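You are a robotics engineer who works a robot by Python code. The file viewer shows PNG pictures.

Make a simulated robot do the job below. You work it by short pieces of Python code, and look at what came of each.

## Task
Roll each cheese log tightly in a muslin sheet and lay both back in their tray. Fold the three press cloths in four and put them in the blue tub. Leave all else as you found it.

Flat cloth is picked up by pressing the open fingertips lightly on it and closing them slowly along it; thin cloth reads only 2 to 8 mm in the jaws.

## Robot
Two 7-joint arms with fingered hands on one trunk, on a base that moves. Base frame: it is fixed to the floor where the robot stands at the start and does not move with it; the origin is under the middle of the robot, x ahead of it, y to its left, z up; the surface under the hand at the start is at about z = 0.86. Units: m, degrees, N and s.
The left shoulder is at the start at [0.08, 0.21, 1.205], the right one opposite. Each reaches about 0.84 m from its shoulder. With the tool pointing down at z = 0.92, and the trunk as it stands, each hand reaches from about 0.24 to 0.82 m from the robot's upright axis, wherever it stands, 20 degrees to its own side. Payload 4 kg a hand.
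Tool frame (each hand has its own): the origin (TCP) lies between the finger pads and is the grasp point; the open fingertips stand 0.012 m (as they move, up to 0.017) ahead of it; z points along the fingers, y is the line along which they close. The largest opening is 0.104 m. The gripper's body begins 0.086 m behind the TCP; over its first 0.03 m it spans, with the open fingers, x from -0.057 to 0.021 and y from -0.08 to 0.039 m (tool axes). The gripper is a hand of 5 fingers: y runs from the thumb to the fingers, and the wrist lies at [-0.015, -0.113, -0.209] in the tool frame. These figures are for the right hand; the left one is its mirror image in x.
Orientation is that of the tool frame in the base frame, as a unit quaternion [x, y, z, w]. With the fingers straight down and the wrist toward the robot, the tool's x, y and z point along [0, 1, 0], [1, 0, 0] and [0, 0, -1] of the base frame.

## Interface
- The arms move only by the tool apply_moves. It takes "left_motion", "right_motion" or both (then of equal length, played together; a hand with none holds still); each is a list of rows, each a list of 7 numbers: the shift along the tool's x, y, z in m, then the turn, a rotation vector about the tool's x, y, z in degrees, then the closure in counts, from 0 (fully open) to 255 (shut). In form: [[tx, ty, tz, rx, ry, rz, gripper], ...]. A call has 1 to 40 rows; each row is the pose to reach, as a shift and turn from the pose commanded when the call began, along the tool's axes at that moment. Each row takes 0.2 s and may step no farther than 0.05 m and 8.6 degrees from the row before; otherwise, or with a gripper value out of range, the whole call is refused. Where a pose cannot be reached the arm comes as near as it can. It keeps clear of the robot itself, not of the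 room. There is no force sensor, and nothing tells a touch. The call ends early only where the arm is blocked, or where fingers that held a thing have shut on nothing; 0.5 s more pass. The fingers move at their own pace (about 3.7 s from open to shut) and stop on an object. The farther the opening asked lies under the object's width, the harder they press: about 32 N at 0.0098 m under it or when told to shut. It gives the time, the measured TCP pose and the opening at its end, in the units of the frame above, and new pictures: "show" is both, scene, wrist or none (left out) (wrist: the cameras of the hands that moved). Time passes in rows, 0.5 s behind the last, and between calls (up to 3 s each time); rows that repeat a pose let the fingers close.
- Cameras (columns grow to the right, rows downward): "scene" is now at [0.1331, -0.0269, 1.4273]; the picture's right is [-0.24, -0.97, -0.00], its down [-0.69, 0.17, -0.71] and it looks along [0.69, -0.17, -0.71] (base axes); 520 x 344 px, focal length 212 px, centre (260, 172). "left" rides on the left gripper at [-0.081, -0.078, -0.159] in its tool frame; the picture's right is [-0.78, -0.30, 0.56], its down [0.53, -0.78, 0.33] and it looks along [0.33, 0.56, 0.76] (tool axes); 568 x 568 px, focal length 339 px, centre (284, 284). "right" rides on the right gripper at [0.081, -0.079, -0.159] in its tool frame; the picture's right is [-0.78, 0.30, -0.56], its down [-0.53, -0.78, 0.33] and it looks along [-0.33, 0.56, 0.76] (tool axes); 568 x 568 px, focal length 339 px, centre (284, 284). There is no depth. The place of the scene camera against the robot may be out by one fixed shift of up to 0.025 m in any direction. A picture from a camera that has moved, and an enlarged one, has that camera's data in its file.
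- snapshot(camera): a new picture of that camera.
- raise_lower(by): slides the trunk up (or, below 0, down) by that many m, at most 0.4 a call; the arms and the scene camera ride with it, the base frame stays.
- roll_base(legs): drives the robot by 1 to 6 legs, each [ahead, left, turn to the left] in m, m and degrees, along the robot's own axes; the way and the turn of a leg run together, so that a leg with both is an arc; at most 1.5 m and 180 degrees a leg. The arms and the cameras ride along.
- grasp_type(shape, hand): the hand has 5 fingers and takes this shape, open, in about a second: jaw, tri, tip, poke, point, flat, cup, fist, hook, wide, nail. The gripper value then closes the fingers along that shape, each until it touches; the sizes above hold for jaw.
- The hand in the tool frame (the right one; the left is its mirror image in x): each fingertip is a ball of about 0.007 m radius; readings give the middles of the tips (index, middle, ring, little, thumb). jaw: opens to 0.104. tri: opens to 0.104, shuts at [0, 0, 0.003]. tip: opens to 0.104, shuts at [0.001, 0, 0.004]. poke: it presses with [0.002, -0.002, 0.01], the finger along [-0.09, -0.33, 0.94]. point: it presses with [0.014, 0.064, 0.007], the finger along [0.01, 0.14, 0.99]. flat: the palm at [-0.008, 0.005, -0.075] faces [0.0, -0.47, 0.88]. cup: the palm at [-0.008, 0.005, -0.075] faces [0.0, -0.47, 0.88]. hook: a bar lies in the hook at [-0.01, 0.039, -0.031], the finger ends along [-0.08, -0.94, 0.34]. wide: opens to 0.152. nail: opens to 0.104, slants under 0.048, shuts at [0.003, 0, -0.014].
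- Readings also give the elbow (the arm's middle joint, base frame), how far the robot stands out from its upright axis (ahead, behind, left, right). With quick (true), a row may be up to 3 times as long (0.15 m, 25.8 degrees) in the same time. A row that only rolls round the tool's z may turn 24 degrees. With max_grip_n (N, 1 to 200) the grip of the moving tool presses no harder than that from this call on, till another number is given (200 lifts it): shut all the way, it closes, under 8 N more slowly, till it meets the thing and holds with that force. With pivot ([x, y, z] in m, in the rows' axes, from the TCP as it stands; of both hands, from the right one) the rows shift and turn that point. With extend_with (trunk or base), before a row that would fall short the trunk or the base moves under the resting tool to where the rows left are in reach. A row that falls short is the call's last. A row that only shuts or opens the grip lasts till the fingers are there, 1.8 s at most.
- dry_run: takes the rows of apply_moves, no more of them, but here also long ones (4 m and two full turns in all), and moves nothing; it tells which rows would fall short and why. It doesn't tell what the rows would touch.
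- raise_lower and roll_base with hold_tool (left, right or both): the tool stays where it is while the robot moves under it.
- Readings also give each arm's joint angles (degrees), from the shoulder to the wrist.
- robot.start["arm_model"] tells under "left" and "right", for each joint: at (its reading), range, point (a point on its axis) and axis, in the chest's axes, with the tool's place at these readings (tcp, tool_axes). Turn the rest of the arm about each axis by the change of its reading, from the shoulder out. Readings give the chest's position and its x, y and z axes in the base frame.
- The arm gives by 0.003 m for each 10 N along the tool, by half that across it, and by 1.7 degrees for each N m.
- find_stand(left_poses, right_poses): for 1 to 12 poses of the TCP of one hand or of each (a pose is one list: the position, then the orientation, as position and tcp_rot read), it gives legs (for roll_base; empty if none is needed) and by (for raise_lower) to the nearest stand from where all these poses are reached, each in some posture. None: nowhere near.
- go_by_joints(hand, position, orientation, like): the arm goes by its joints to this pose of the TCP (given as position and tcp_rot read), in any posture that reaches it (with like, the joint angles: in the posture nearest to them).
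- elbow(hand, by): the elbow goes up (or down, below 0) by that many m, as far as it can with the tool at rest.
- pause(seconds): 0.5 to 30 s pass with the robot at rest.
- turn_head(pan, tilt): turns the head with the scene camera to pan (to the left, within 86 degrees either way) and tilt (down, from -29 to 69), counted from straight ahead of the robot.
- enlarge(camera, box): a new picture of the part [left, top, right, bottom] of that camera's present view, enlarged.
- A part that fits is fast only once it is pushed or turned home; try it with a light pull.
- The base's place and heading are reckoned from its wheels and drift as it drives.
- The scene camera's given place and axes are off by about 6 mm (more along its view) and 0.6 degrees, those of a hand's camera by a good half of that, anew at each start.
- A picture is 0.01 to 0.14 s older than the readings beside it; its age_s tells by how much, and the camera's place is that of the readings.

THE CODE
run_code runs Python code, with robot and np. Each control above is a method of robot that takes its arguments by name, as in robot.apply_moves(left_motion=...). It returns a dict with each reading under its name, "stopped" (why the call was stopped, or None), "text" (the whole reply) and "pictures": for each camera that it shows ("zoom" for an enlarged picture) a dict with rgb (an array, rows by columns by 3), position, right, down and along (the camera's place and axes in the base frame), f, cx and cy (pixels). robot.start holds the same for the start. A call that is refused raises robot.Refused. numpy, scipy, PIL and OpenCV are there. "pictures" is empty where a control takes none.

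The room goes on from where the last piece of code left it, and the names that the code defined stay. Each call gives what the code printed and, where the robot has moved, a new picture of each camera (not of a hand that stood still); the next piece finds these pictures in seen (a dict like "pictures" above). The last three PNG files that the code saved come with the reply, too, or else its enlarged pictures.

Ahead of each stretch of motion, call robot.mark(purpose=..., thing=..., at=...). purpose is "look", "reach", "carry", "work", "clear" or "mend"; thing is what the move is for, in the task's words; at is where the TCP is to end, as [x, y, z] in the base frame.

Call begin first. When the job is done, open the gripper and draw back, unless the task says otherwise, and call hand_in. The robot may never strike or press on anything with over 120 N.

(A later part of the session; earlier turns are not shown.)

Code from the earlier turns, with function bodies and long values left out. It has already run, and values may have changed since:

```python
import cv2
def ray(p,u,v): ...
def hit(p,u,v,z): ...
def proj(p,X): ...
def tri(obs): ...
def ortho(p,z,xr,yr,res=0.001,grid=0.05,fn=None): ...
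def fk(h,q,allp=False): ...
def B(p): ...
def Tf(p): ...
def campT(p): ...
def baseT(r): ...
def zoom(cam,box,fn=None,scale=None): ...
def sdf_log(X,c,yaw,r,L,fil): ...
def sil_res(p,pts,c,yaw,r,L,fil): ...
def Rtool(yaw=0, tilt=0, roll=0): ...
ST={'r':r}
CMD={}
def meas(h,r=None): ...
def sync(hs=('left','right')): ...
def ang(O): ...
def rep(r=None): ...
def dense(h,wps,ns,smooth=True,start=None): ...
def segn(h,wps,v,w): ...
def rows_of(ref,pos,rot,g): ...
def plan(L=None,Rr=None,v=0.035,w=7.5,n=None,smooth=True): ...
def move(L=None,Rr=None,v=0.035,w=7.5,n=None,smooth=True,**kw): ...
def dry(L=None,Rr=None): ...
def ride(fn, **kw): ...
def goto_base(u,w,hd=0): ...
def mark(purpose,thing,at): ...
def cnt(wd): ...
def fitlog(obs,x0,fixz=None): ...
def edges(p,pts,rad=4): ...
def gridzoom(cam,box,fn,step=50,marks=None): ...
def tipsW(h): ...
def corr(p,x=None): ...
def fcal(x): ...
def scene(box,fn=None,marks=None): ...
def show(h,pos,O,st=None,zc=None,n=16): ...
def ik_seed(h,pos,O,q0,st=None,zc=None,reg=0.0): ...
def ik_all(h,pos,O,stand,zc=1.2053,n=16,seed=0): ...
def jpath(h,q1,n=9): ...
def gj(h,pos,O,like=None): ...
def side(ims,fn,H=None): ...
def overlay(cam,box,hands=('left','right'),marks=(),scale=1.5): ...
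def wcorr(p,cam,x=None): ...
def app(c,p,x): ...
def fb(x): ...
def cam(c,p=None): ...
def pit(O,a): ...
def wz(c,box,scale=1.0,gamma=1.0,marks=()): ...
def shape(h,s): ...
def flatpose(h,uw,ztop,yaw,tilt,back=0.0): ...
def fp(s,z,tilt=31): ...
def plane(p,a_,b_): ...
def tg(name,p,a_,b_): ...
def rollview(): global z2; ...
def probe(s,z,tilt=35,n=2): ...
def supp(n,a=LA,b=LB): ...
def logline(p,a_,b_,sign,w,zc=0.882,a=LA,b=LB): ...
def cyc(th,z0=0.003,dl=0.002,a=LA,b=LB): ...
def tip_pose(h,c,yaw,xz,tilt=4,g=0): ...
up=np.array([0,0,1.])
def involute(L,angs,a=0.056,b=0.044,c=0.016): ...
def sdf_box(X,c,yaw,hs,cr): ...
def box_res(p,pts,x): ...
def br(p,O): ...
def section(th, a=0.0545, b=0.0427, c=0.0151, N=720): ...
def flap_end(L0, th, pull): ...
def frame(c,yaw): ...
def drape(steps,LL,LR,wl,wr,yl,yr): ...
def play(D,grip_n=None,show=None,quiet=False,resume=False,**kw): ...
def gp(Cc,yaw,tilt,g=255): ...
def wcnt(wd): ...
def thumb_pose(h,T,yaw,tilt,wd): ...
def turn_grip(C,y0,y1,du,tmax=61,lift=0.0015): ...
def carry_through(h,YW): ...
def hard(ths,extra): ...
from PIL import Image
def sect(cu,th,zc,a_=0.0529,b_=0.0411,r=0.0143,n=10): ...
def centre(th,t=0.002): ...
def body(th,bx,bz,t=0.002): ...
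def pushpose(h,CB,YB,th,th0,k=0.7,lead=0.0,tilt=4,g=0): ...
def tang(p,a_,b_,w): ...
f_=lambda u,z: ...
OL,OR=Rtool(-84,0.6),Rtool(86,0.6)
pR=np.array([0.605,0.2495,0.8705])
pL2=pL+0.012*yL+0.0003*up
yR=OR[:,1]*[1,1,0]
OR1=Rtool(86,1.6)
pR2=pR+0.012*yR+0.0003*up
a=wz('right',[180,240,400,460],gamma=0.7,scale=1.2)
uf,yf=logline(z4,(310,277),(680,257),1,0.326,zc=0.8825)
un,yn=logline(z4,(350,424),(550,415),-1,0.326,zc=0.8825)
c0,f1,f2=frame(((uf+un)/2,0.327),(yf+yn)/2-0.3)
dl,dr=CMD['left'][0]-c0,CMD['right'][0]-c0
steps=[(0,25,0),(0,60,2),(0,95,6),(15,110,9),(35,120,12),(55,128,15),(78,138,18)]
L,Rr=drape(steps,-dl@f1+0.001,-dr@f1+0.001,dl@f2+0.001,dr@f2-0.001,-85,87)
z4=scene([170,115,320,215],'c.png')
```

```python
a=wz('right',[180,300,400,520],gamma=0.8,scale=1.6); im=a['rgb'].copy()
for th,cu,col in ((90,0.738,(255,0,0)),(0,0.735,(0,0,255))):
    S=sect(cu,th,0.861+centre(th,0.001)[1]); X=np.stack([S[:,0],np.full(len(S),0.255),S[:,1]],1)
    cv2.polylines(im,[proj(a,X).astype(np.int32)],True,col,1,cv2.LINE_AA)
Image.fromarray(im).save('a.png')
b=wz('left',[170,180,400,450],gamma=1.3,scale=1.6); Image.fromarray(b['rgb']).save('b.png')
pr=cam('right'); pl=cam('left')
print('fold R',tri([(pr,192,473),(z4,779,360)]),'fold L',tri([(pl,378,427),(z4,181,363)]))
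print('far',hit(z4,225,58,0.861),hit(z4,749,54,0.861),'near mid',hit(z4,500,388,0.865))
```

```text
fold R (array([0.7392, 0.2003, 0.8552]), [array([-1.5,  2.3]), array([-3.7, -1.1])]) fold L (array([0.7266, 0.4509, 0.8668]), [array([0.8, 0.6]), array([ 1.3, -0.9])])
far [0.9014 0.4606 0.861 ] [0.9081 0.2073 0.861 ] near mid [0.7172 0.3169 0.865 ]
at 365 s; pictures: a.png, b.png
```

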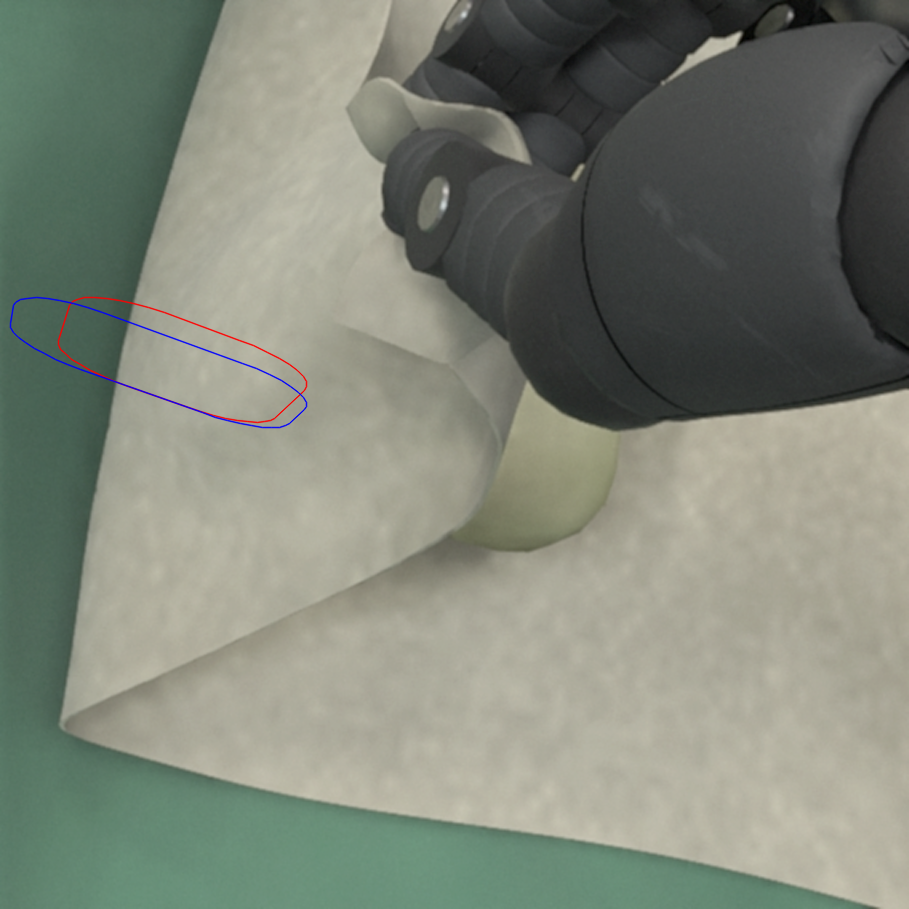

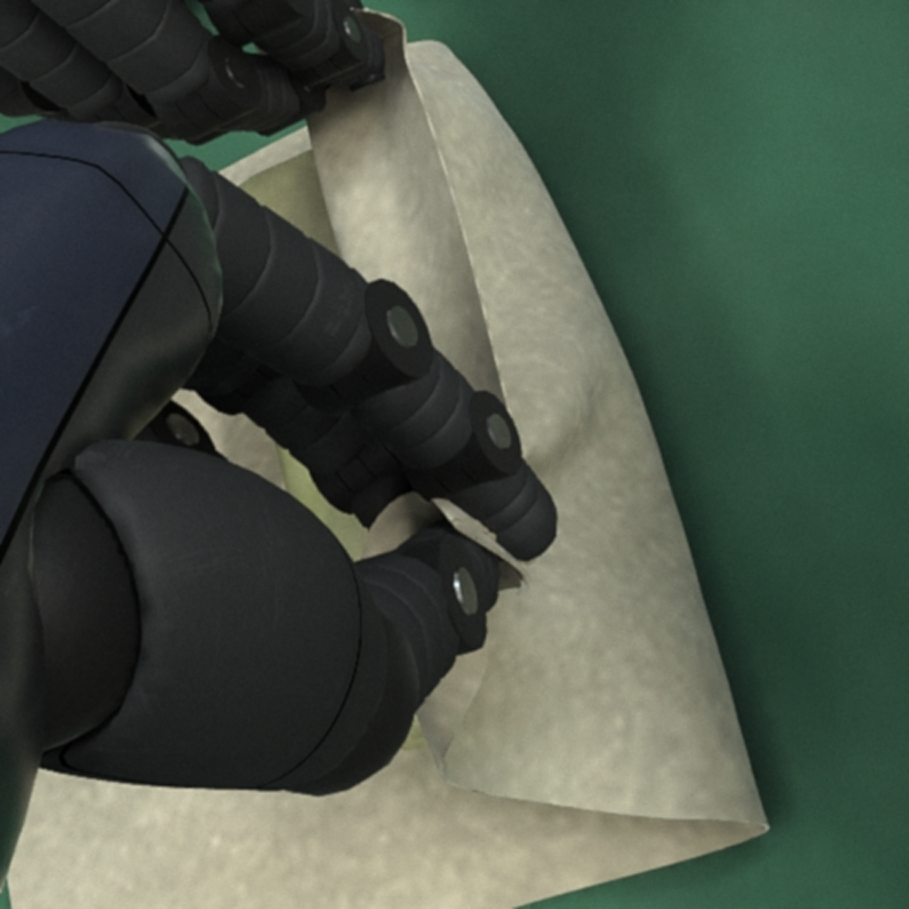

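```python
print(logline(a,(617,440),(604,500),1,0.26,zc=0.8825), logline(b,(280,445),(287,490),1,0.345,zc=0.8825))
ims=[]
for p_,ws in ((a,(0.259,)),(b,(0.259,0.33,0.399))):
    im=p_['rgb'].copy()
    for w_ in ws:
        S=sect(0.781-(w_-0.33)*0.03,0,0.8825); X=np.stack([S[:,0],np.full(len(S),w_),S[:,1]],1)
        cv2.polylines(im,[proj(p_,X).astype(np.int32)],True,(255,0,0),1,cv2.LINE_AA)
    for w_ in (0.245,0.414):
        S=sect(0.781-(w_-0.33)*0.03,0,0.8825,0.0244,0.0126,1e-5); X=np.stack([S[:,0],np.full(len(S),w_),S[:,1]],1)
        cv2.polylines(im,[proj(p_,X).astype(np.int32)],True,(0,0,255),1,cv2.LINE_AA)
    ims.append(im)
side(ims,'o1.png',H=800)
```

```text
(np.float64(0.7902), np.float64(-2.0)) (np.float64(0.7852), np.float64(-0.2))
at 365 s; pictures: o1.png
```

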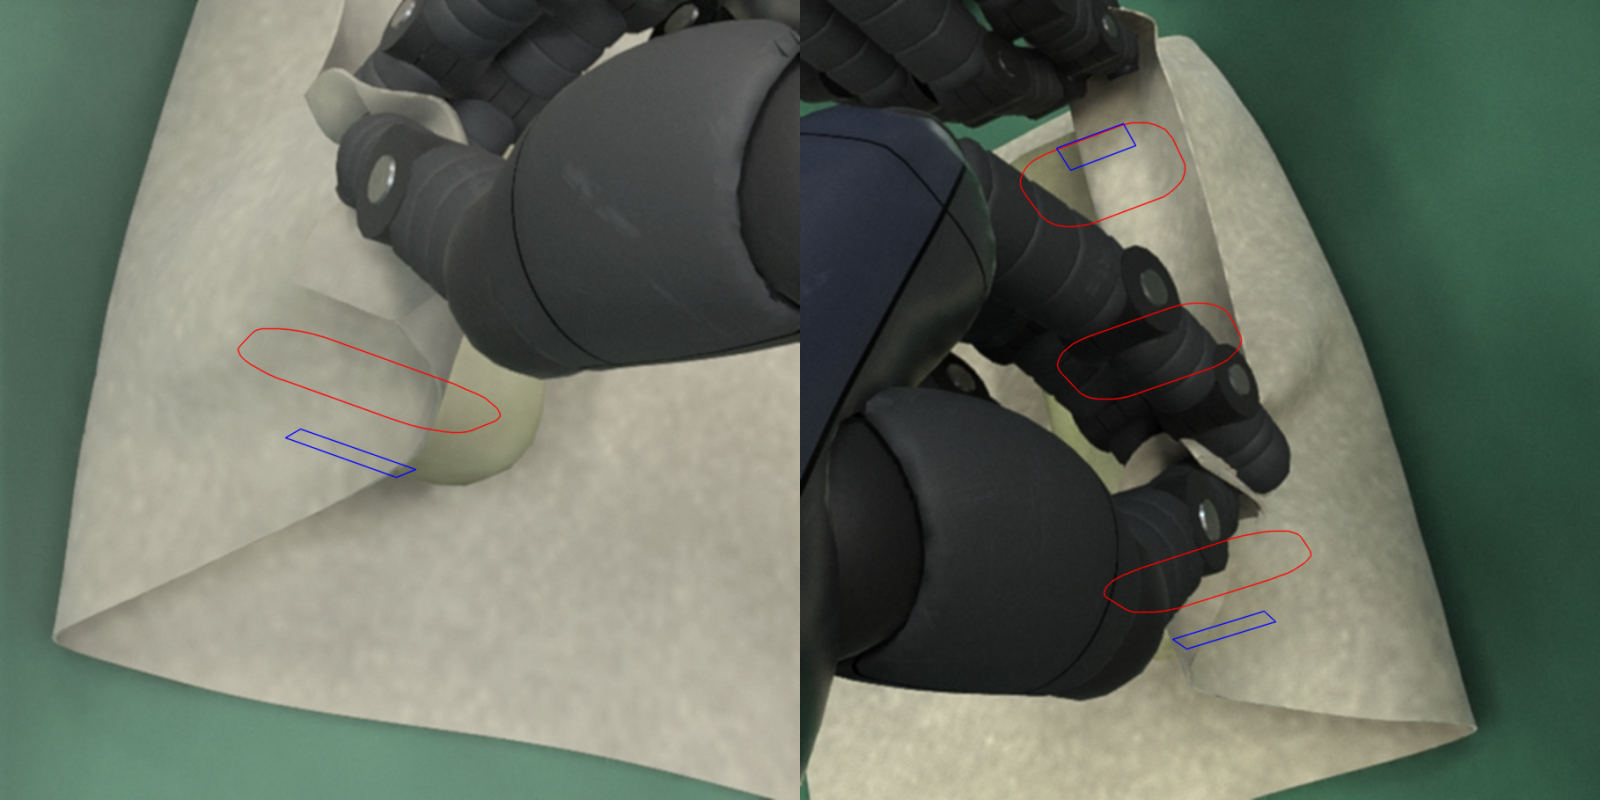

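```python
OL,OR=pit(Rtool(-86,0.6),25),pit(Rtool(88,0.6),25)
mark('work','draw the muslin flap over cheese log 2',(0.812,0.272,0.918))
r=move(L=[([0.790,0.414,0.945],OL,255),([0.805,0.415,0.919],OL,255)],Rr=[([0.797,0.271,0.943],OR,255),([0.812,0.271,0.919],OR,255)],n=[3,3])
z4=scene([170,115,320,215],'c.png')
```

```text
t=367.1 stopped: None base [0.3012 0.2609 0.9   ] chest z 1.206
  left [0.8064 0.4144 0.9179] ytr [-85.5  -1.5 -25.1] err mm [ 1.4 -0.6 -1.1] w 0.0020 elbow [0.62 0.64 1.13] q [ 30  76 -85  48 118 -92 -62]
  right [0.812  0.2707 0.9185] ytr [87.8 -0.5 25. ] err mm [ 0.  -0.3 -0.5] w 0.0019 elbow [ 0.66 -0.02  1.13] q [ 11  76 -84  43 119 -82 -53]
at 367 s; pictures: scene, right, left, c.png
```

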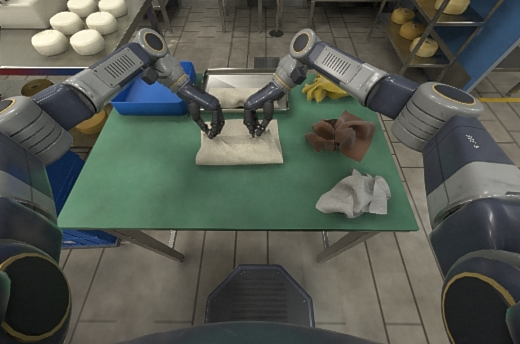

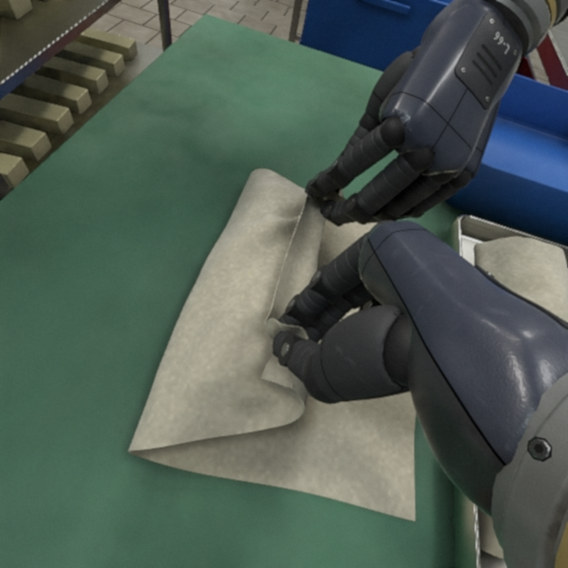

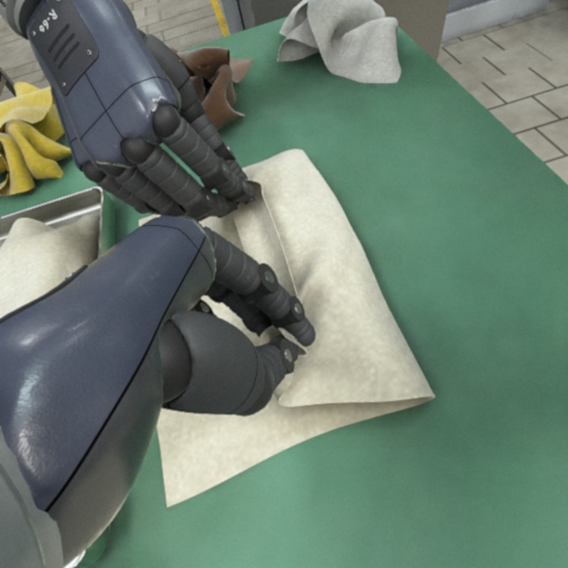

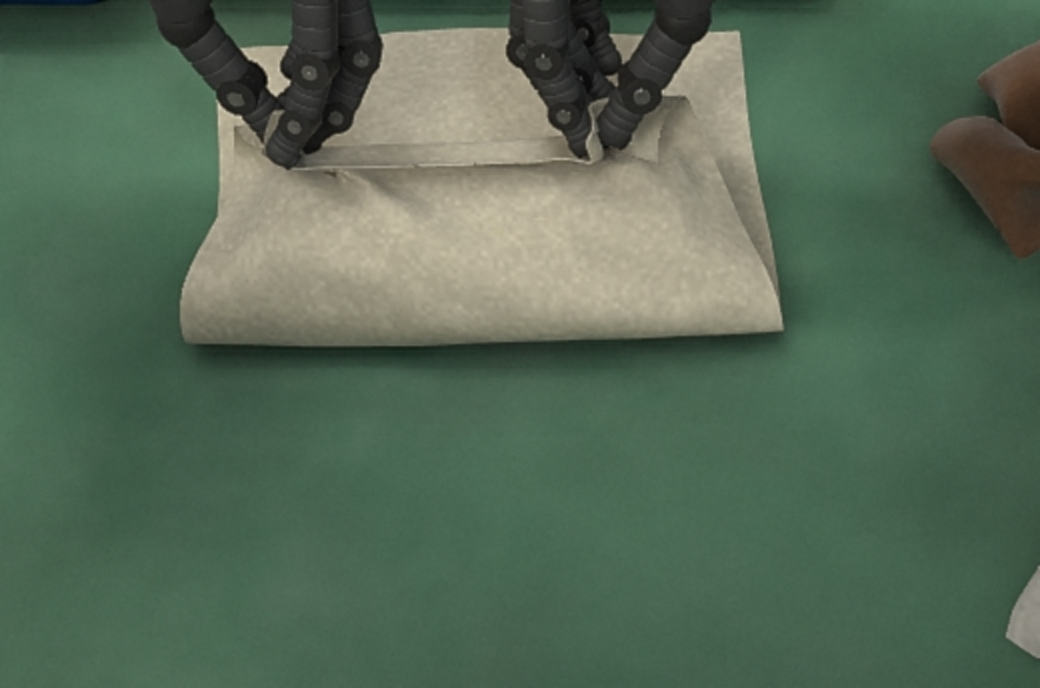

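```python
mark('clear','the muslin flap',[0.80,0.22,0.98])
r=move(L=[([0.807,0.422,0.919],OL,160),([0.835,0.430,0.917],OL,135),([0.850,0.450,0.965],pit(Rtool(-85,1),14),110),([0.80,0.54,0.985],Rtool(-80,0),110)],
       Rr=[([0.814,0.264,0.919],OR,160),([0.842,0.256,0.917],OR,130),([0.852,0.240,0.965],pit(Rtool(80,1),14),100),([0.80,0.23,0.985],Rtool(55,3),75)],n=[7,3,4,4],resume=True)
z4=scene([170,105,320,205],'c.png')
a=wz('right',[60,60,420,420],gamma=0.8,scale=1.2); b=wz('left',[170,20,520,370],gamma=1.3,scale=1.2); side([a['rgb'],b['rgb']],'o1.png',H=682)
```

```text
t=372.5 stopped: None base [0.3012 0.2609 0.9   ] chest z 1.206
  left [0.8008 0.54   0.9846] ytr [-80.   -0.1   0.1] err mm [ 0.8 -0.  -0.4] w 0.0614 elbow [0.51 0.74 1.16] q [ 60  82 -81  74 113 -82 -68]
  right [0.7996 0.2294 0.9845] ytr [55.3  3.  -0.2] err mm [-0.4 -0.6 -0.5] w 0.0745 elbow [ 0.61 -0.15  1.22] q [ 39  92 -96  98  87 -44   7]
at 372 s; pictures: scene, right, left, c.png, o1.png
```

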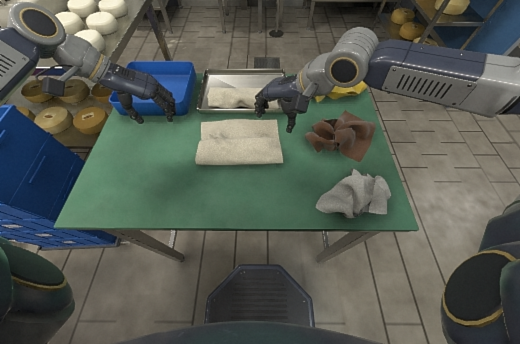

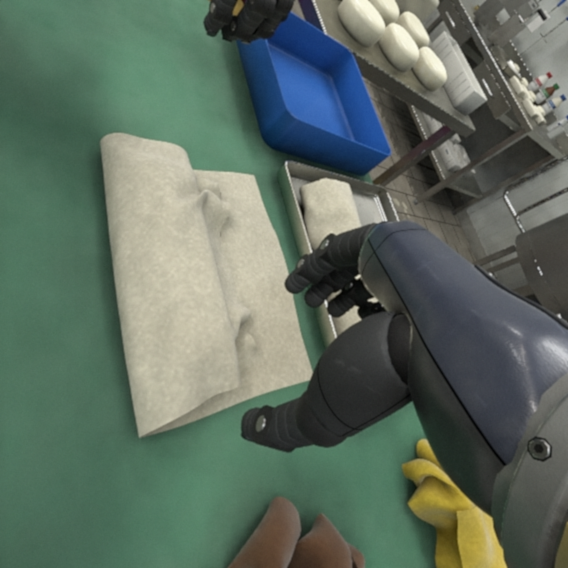

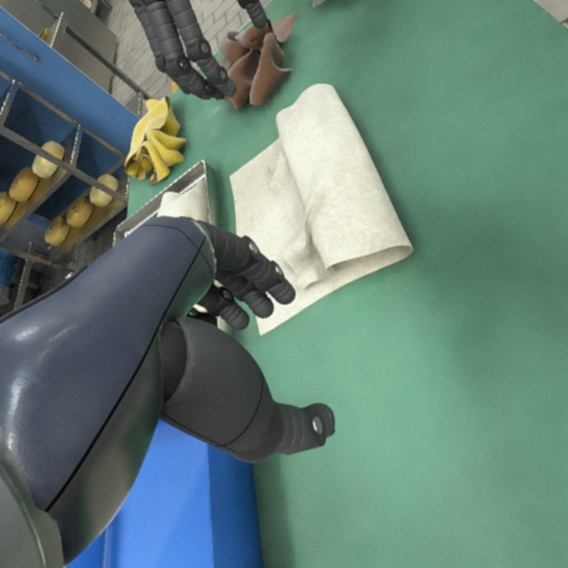

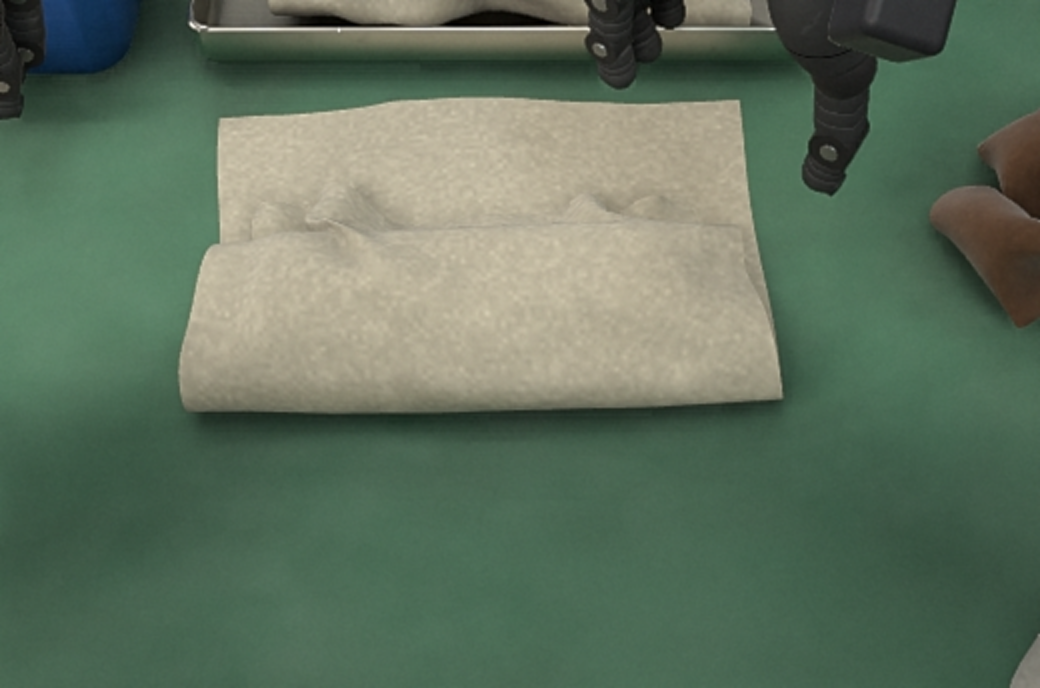

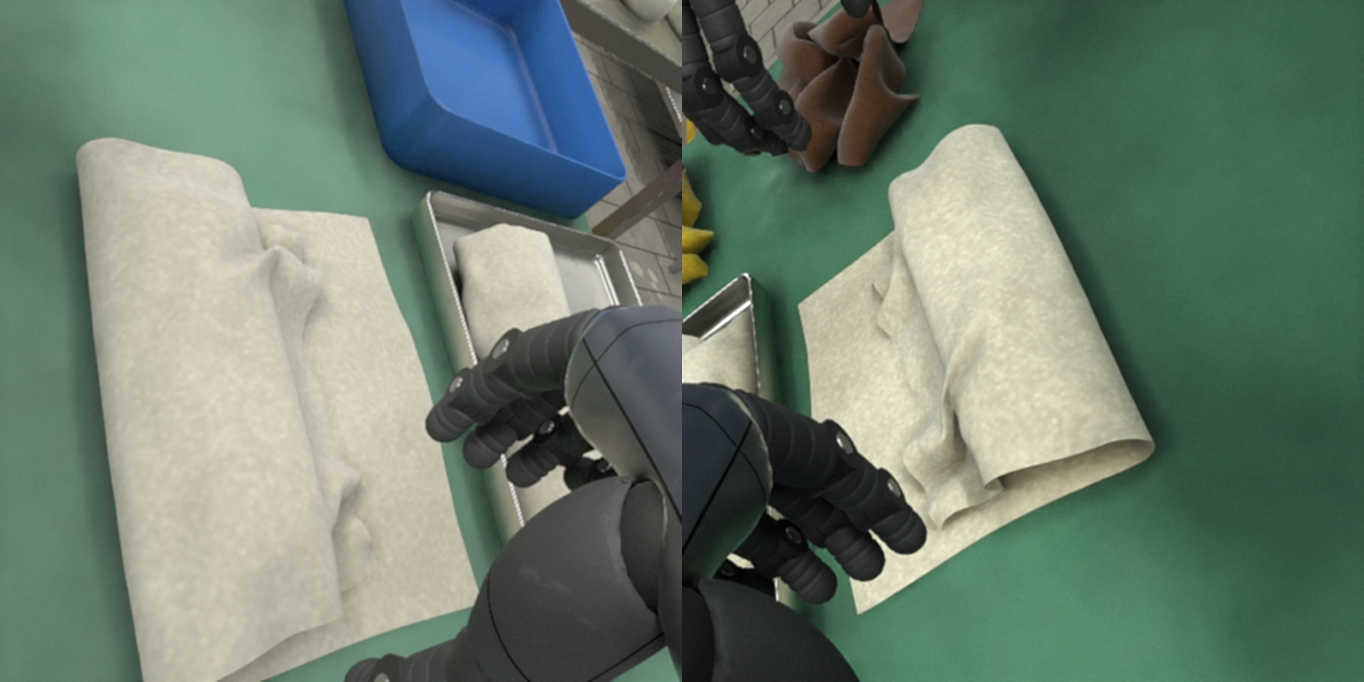

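```python
print('far sil scene',logline(z4,(380,234),(680,222),1,0.33,zc=0.8825,a=0.055,b=0.043),'right cam',logline(a,(272,300),(325,500),1,0.33,zc=0.8825,a=0.055,b=0.043),'left cam',logline(b,(215,230),(262,380),1,0.33,zc=0.8825,a=0.055,b=0.043))
print('flap corner L',hit(b,258,527,0.864),'fold L',hit(b,320,488,0.866),'near L',hit(b,471,450,0.872),'edge',hit(b,222,455,0.868),hit(b,200,325,0.864),hit(b,192,285,0.868))
print('near fold',hit(z4,190,410,0.868),hit(z4,480,412,0.868),hit(z4,781,399,0.864),'far',hit(z4,219,119,0.861),hit(z4,470,98,0.861),hit(z4,738,100,0.861))
print('flap R',hit(a,372,548,0.864),hit(a,355,590,0.864),hit(a,335,420,0.864))
```

```text
far sil scene (np.float64(0.7858), np.float64(3.8)) right cam (np.float64(0.7879), np.float64(5.3)) left cam (np.float64(0.7881), np.float64(3.1))
flap corner L [0.8457 0.4397 0.864 ] fold L [0.8069 0.435  0.866 ] near L [0.7346 0.4528 0.872 ] edge [0.8566 0.3901 0.868 ] [0.8568 0.2859 0.864 ] [0.8549 0.2537 0.868 ]
near fold [0.7361 0.4491 0.868 ] [0.737  0.3264 0.868 ] [0.7481 0.1983 0.864 ] far [0.9063 0.4644 0.861 ] [0.922  0.3436 0.861 ] [0.9228 0.2123 0.861 ]
flap R [0.8596 0.25   0.864 ] [0.8455 0.231  0.864 ] [0.8524 0.3196 0.864 ]
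at 372 s; pictures: none, as the robot has not moved
```

```python
YW=3.8; c0,f1,f2=frame((0.7875,0.334),YW)
def th_(x,z,t,wd): return thumb_pose('right',c0*[1,1,0]+x*f1+z*up,YW,t,wd)
Wr=[((0.80,0.30,0.965),Rtool(28,12),wcnt(0.078)),th_(-0.018,0.922,24,0.078),th_(-0.027,0.908,25,0.078),th_(-0.037,0.892,26,0.078),th_(-0.038,0.8705,26,0.078)]
mark('reach','cheese log 2 in its muslin',Wr[-1][0])
move(Rr=Wr,n=[4,4,2,2,2])
print(np.round(tipsW('right'),4))
a=wz('right',[0,100,420,520],gamma=0.8,scale=1.2); b=wz('left',[170,20,520,370],gamma=1.3,scale=1.2); side([a['rgb'],b['rgb']],'o1.png',H=682)
```

```text
t=375.8 stopped: None base [0.3012 0.2609 0.9   ] chest z 1.206
  left [0.8008 0.5397 0.9849] ytr [-80.   -0.1   0.1] err mm [ 0.8 -0.3 -0.1] w 0.0614 elbow [0.51 0.74 1.16] q [ 59  82 -81  74 113 -82 -68]
  right [0.7885 0.3341 0.8938] ytr [ 3.9 25.9 -0.2] err mm [-1.  -0.1  0.4] w 0.0760 elbow [0.66 0.02 1.11] q [   3   69 -109   96    4  -89  107]
[[0.8299 0.3425 0.9091]
 [0.8312 0.326  0.9106]
 [0.8304 0.3094 0.9129]
 [0.8272 0.2948 0.9268]
 [0.7505 0.3313 0.8713]]
at 376 s; pictures: scene, right, o1.png
```

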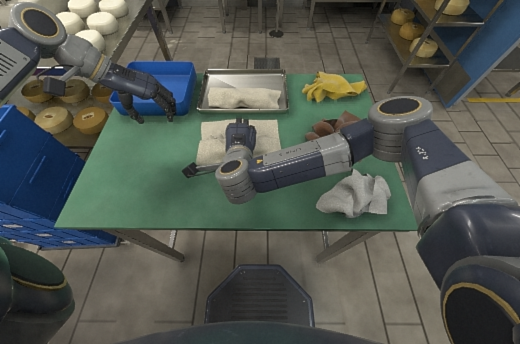

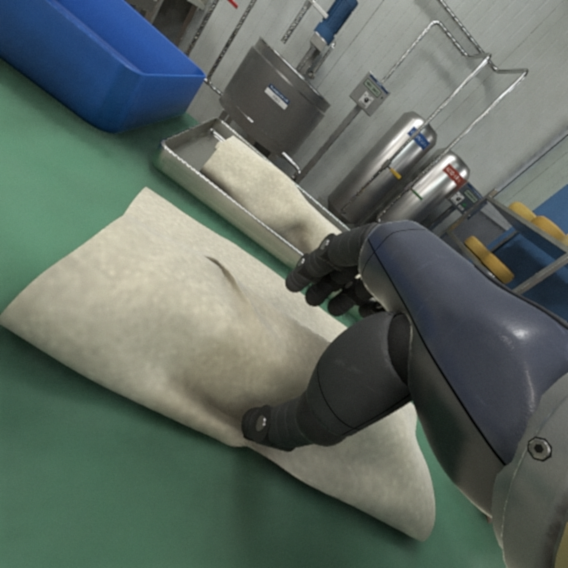

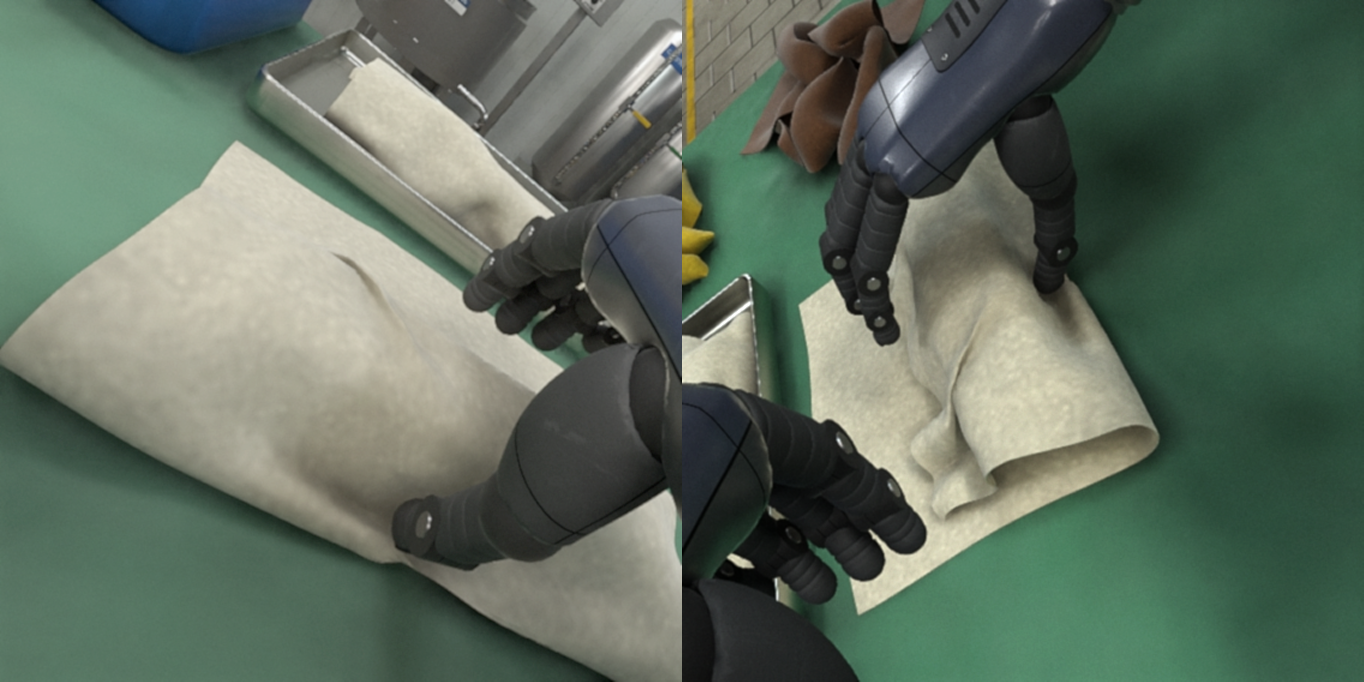

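```python
G=c0*[1,1,0]+0.0005*f1
mark('work','roll cheese log 2 in its muslin',(0.735,0.331,0.895))
move(Rr=[gp(G+0.8858*up,YW,26,wcnt(0.060)),gp(G+0.8855*up,YW,26,255)],n=[2,1],grip_n=15)
print(np.round(tipsW('right'),4))
assert 0.05<ST['r']['right_width']<0.064
move(Rr=[gp(G-0.004*f1+0.8965*up,YW,24),gp(G-0.030*f1+0.9095*up,YW,16),gp(G-0.062*f1+0.9145*up,YW,4)],n=[2,3,3])
a=wz('right',[0,100,420,520],gamma=0.8,scale=1.2); b=wz('left',[200,20,550,370],gamma=1.3,scale=1.2); side([a['rgb'],b['rgb']],'o1.png',H=682)
```

```text
t=378.6 stopped: None base [0.3012 0.2609 0.9   ] chest z 1.206
  left [0.8008 0.5396 0.9849] ytr [-80.   -0.1   0.1] err mm [ 0.8 -0.4 -0.1] w 0.0614 elbow [0.51 0.74 1.16] q [ 59  82 -81  74 113 -82 -68]
  right [0.7862 0.333  0.8906] ytr [ 3.9 26.   0. ] err mm [-0.5 -0.9  2.4] w 0.0502 elbow [0.66 0.02 1.1 ] q [   3   69 -109   96    3  -89  107]
[[0.8136 0.3417 0.8998]
 [0.8146 0.3238 0.8995]
 [0.8124 0.3066 0.9027]
 [0.8048 0.2929 0.9121]
 [0.7511 0.3317 0.8693]]
t=380.8 stopped: None base [0.3012 0.2609 1.    ] chest z 1.206
  left [0.8011 0.5397 0.9851] ytr [-80.   -0.1   0.1] err mm [ 1.1 -0.3  0.1] w 0.0614 elbow [0.51 0.74 1.16] q [ 59  82 -81  74 113 -82 -68]
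  right [0.7257 0.3289 0.9175] ytr [3.9 4.2 0. ] err mm [-0.2 -1.   0. ] w 0.0088 elbow [0.67 0.01 1.11] q [  5  72 -95 103  30 -94  95]
at 381 s; pictures: scene, right, o1.png
```

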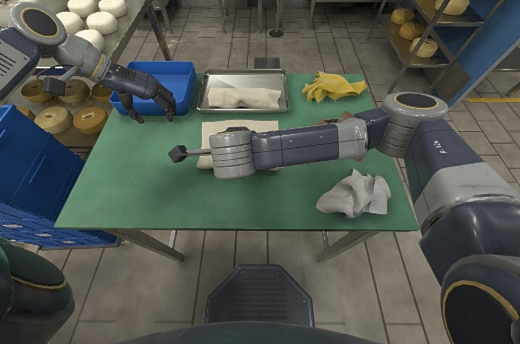

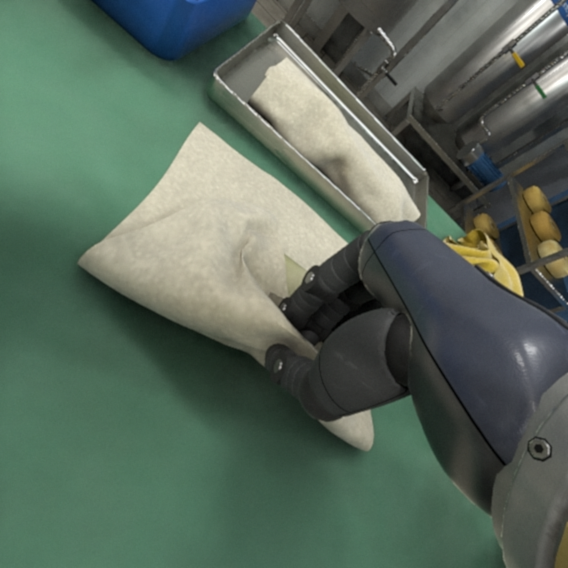

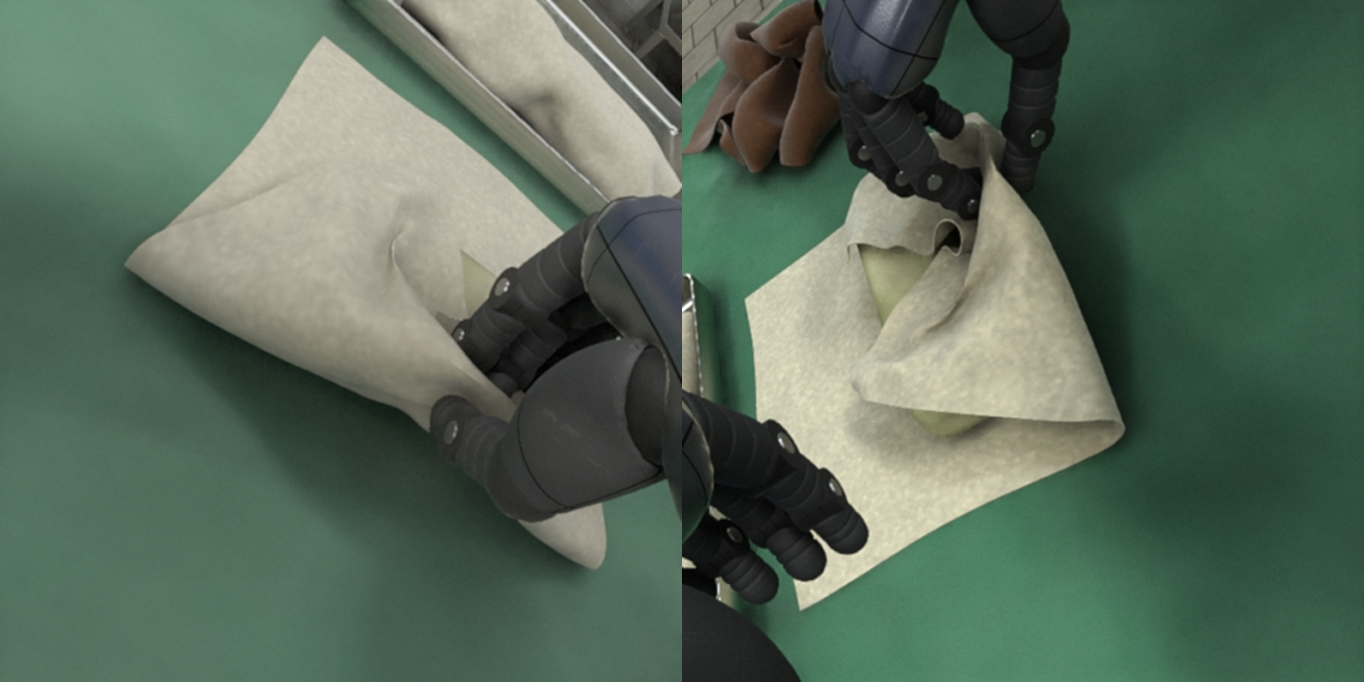

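```python
print(np.round(tipsW('right'),4))
b=wz('left',[250,60,450,260],gamma=1.0,scale=1.8); Image.fromarray(b['rgb']).save('b.png')
a=wz('right',[180,180,380,380],gamma=0.8,scale=1.5); Image.fromarray(a['rgb']).save('a.png')
z4=scene([170,105,320,205],'c.png')
```

```text
[[0.7303 0.3357 0.9141]
 [0.7304 0.3186 0.9157]
 [0.7509 0.3033 0.9197]
 [0.7321 0.2861 0.9304]
 [0.7178 0.3297 0.9171]]
at 382 s; pictures: b.png, a.png, c.png
```

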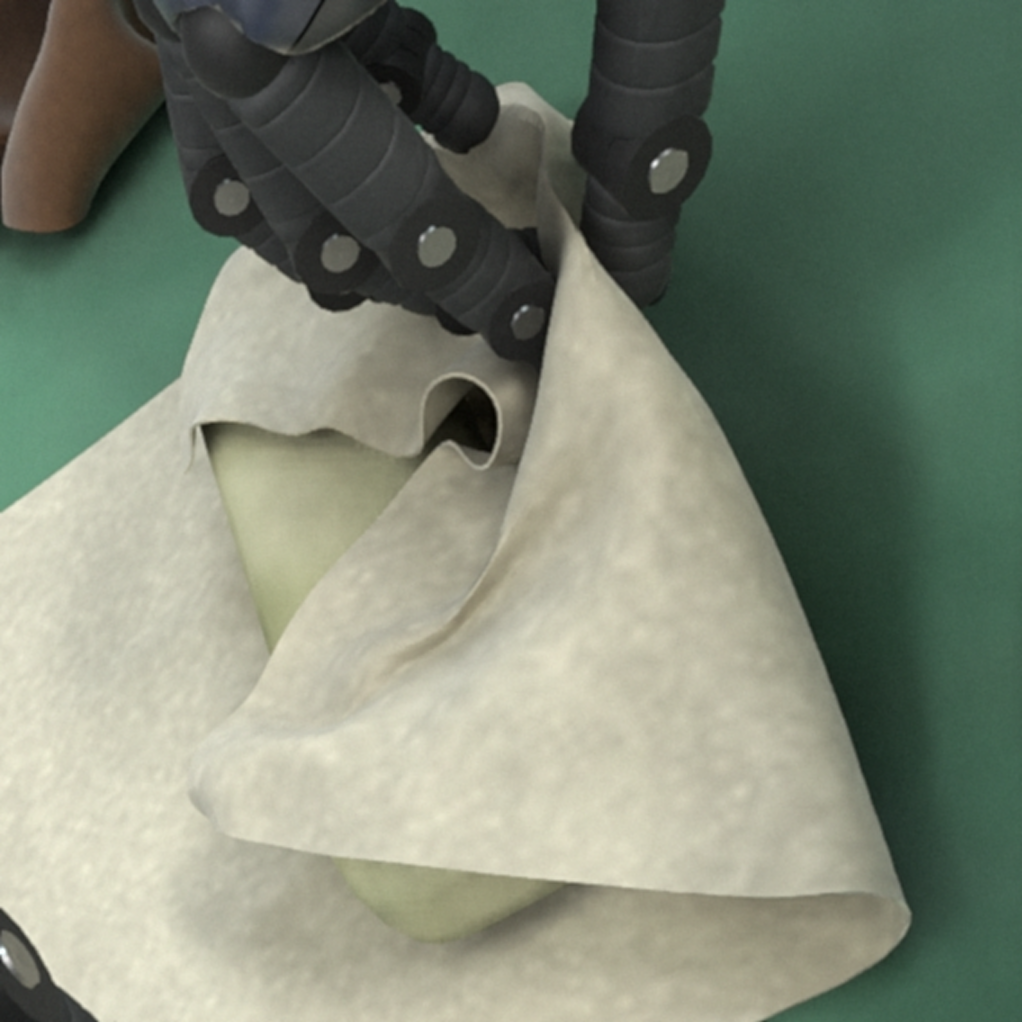

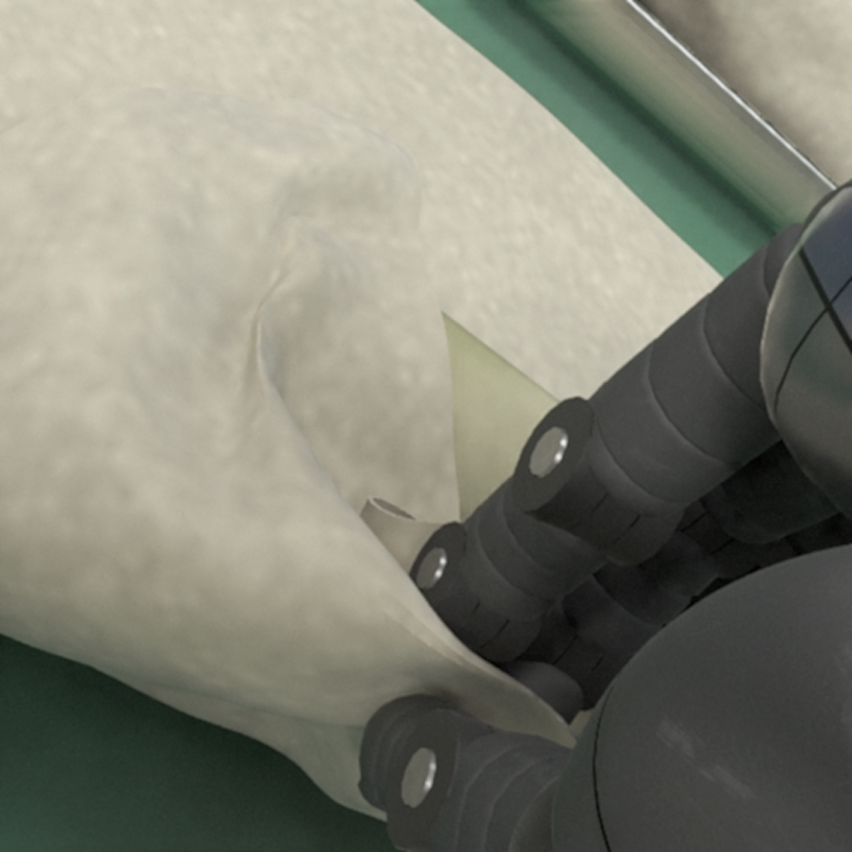

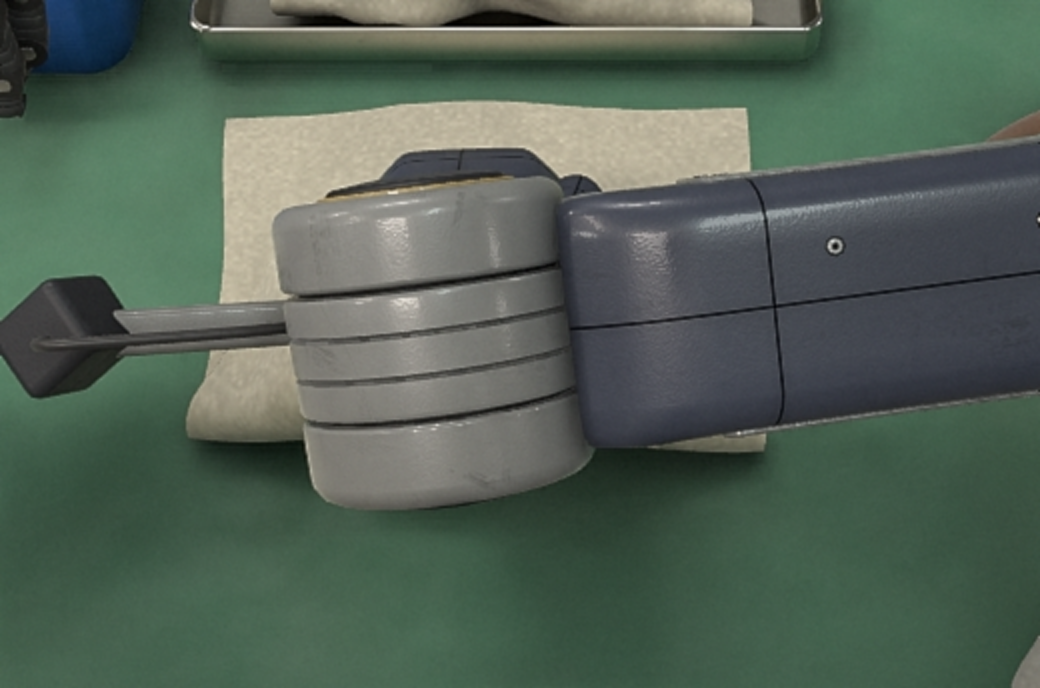

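```python
print(logline(b,(205,432),(268,648),1,0.33,zc=0.8825),logline(a,(445,313),(555,402),1,0.33,zc=0.8825))
ims=[]
uc=0.770
for p_,ws in ((a,(0.33,)),(b,(0.30,0.35,0.402))):
    im=p_['rgb'].copy()
    for w_ in ws:
        S=sect(uc-(w_-0.33)*0.02,0,0.8825); X=np.stack([S[:,0],np.full(len(S),w_),S[:,1]],1)
        cv2.polylines(im,[proj(p_,X).astype(np.int32)],True,(255,0,0),1,cv2.LINE_AA)
    for w_ in (0.416,):
        S=sect(uc-(w_-0.33)*0.02,0,0.8825,0.0244,0.0126,1e-5); X=np.stack([S[:,0],np.full(len(S),w_),S[:,1]],1)
        cv2.polylines(im,[proj(p_,X).astype(np.int32)],True,(0,0,255),1,cv2.LINE_AA)
    ims.append(im)
side(ims,'o1.png',H=800)
print('edge',[hit(b,*uv,0.905).round(3) for uv in [(200,425),(320,430),(415,455),(445,445),(330,570),(265,665),(195,770),(225,835)]])
print('far',hit(z4,226,119,0.861),hit(z4,480,101,0.861),hit(z4,747,108,0.861),'near',hit(z4,190,437,0.866),hit(z4,765,451,0.866))
```

```text
(np.float64(0.7817), np.float64(1.7)) (np.float64(0.7797), np.float64(0.3))
edge [array([0.806, 0.287, 0.905]), array([0.781, 0.309, 0.905]), array([0.765, 0.331, 0.905]), array([0.759, 0.333, 0.905]), array([0.787, 0.345, 0.905]), array([0.805, 0.358, 0.905]), array([0.824, 0.373, 0.905]), array([0.821, 0.391, 0.905])]
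far [0.9061 0.4617 0.861 ] [0.92   0.3392 0.861 ] [0.9176 0.2086 0.861 ] near [0.7238 0.4483 0.866 ] [0.7209 0.2069 0.866 ]
at 382 s; pictures: o1.png
```

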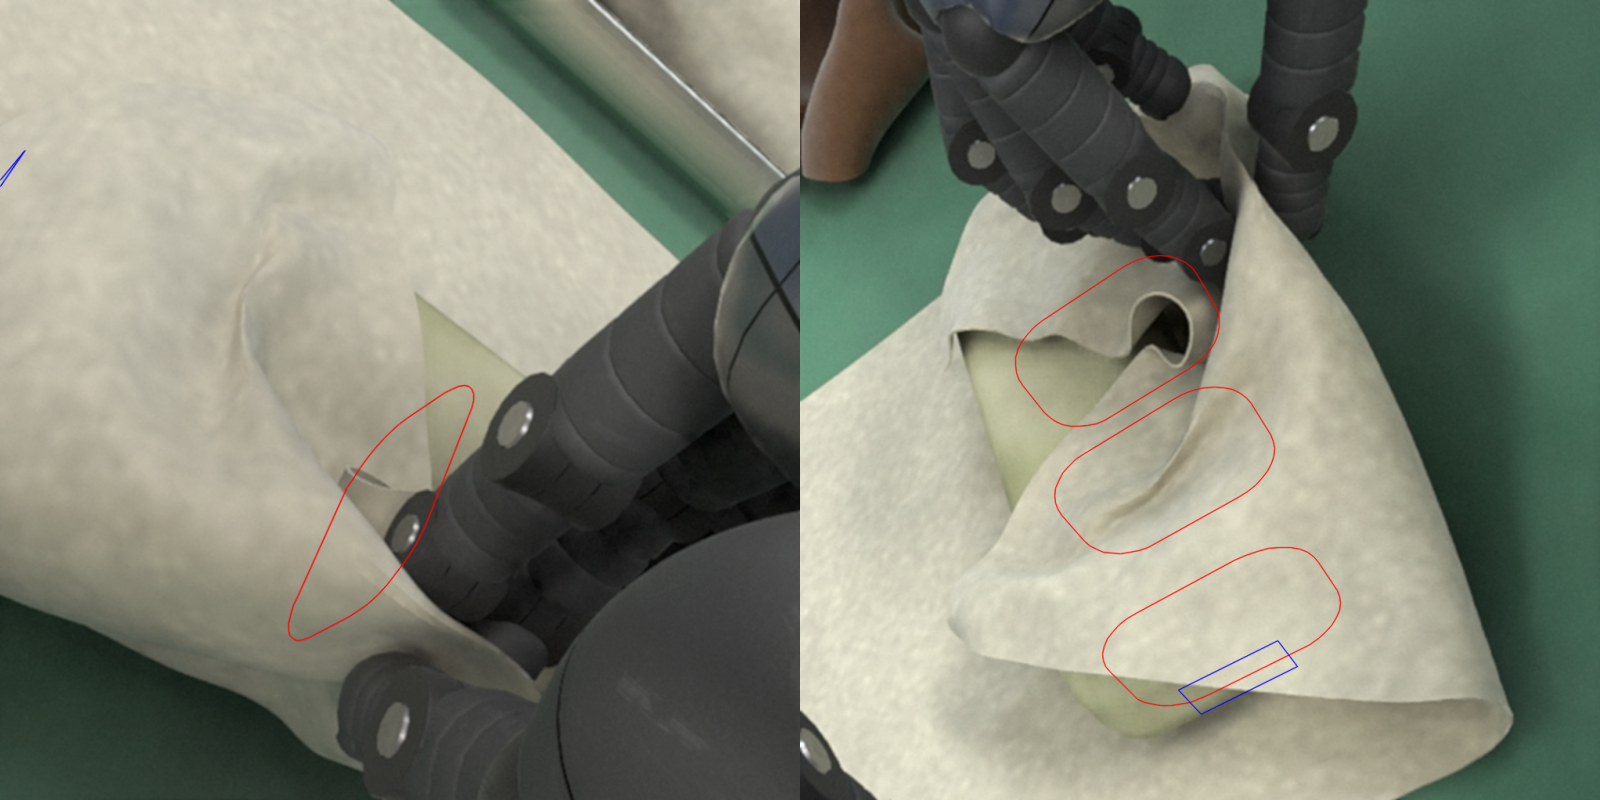

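```python
def tf(h,c0,YW,T,F,g=None):
    d=np.array([np.cos(np.radians(YW)),np.sin(np.radians(YW)),0]); T=np.array(T);F=np.array(F); v=F-T
    O=Rtool(YW,np.degrees(np.arctan2(v[1],v[0]))); m=(T+F)/2
    return (c0*[1,1,0]+m[0]*d+m[1]*up-0.003*O[:,2],O,wcnt(np.linalg.norm(v)-0.014) if g is None else g)
YW=1.5; c0,f1,f2=frame((0.781,0.334),YW)
O0=Rtool(YW,2)
Wr=[(c0*[1,1,0]-0.040*f1+0.921*up,O0,255),(c0*[1,1,0]-0.018*f1+0.9150*up,O0,255),
    tf('right',c0,YW,(-0.031,0.906),(0.003,0.9100)),tf('right',c0,YW,(-0.036,0.891),(0.016,0.9097)),tf('right',c0,YW,(-0.038,0.8745),(0.029,0.9045))]
for w_ in Wr: print(w_[0].round(4),ang(w_[1]).round(1),w_[2])
mark('mend','smooth the muslin flap back over cheese log 2',Wr[-1][0])
move(Rr=Wr,n=[2,2,5,4,4],resume=True)
print(np.round(tipsW('right'),4))
a=wz('right',[0,100,420,520],gamma=0.8,scale=1.2); b=wz('left',[220,50,490,320],gamma=1.2,scale=1.2); side([a['rgb'],b['rgb']],'o1.png',H=682)
```

```text
[0.741 0.333 0.921] [1.5 2.  0. ] 255
[0.763  0.3335 0.915 ] [1.5 2.  0. ] 255
[0.7667 0.3336 0.911 ] [1.5 6.7 0. ] 203
[0.77   0.3337 0.9032] [ 1.5 19.8  0. ] 155
[0.7753 0.3339 0.8922] [ 1.5 24.1  0. ] 110
t=385.6 stopped: None base [0.3012 0.2609 1.    ] chest z 1.205
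  left [0.8011 0.5398 0.9848] ytr [-80.   -0.1  -0. ] err mm [ 1.1 -0.2 -0.2] w 0.0614 elbow [0.51 0.74 1.16] q [ 59  82 -81  74 113 -82 -68]
  right [0.775  0.333  0.8923] ytr [ 1.8 24.1 -0.3] err mm [-0.3 -0.8  0.1] w 0.0604 elbow [0.66 0.03 1.1 ] q [   2   68 -107   97    6  -93  106]
[[0.8113 0.3408 0.9041]
 [0.8115 0.3235 0.9039]
 [0.8087 0.306  0.9081]
 [0.8074 0.2911 0.9194]
 [0.7417 0.3325 0.874 ]]
at 386 s; pictures: scene, right, o1.png
```

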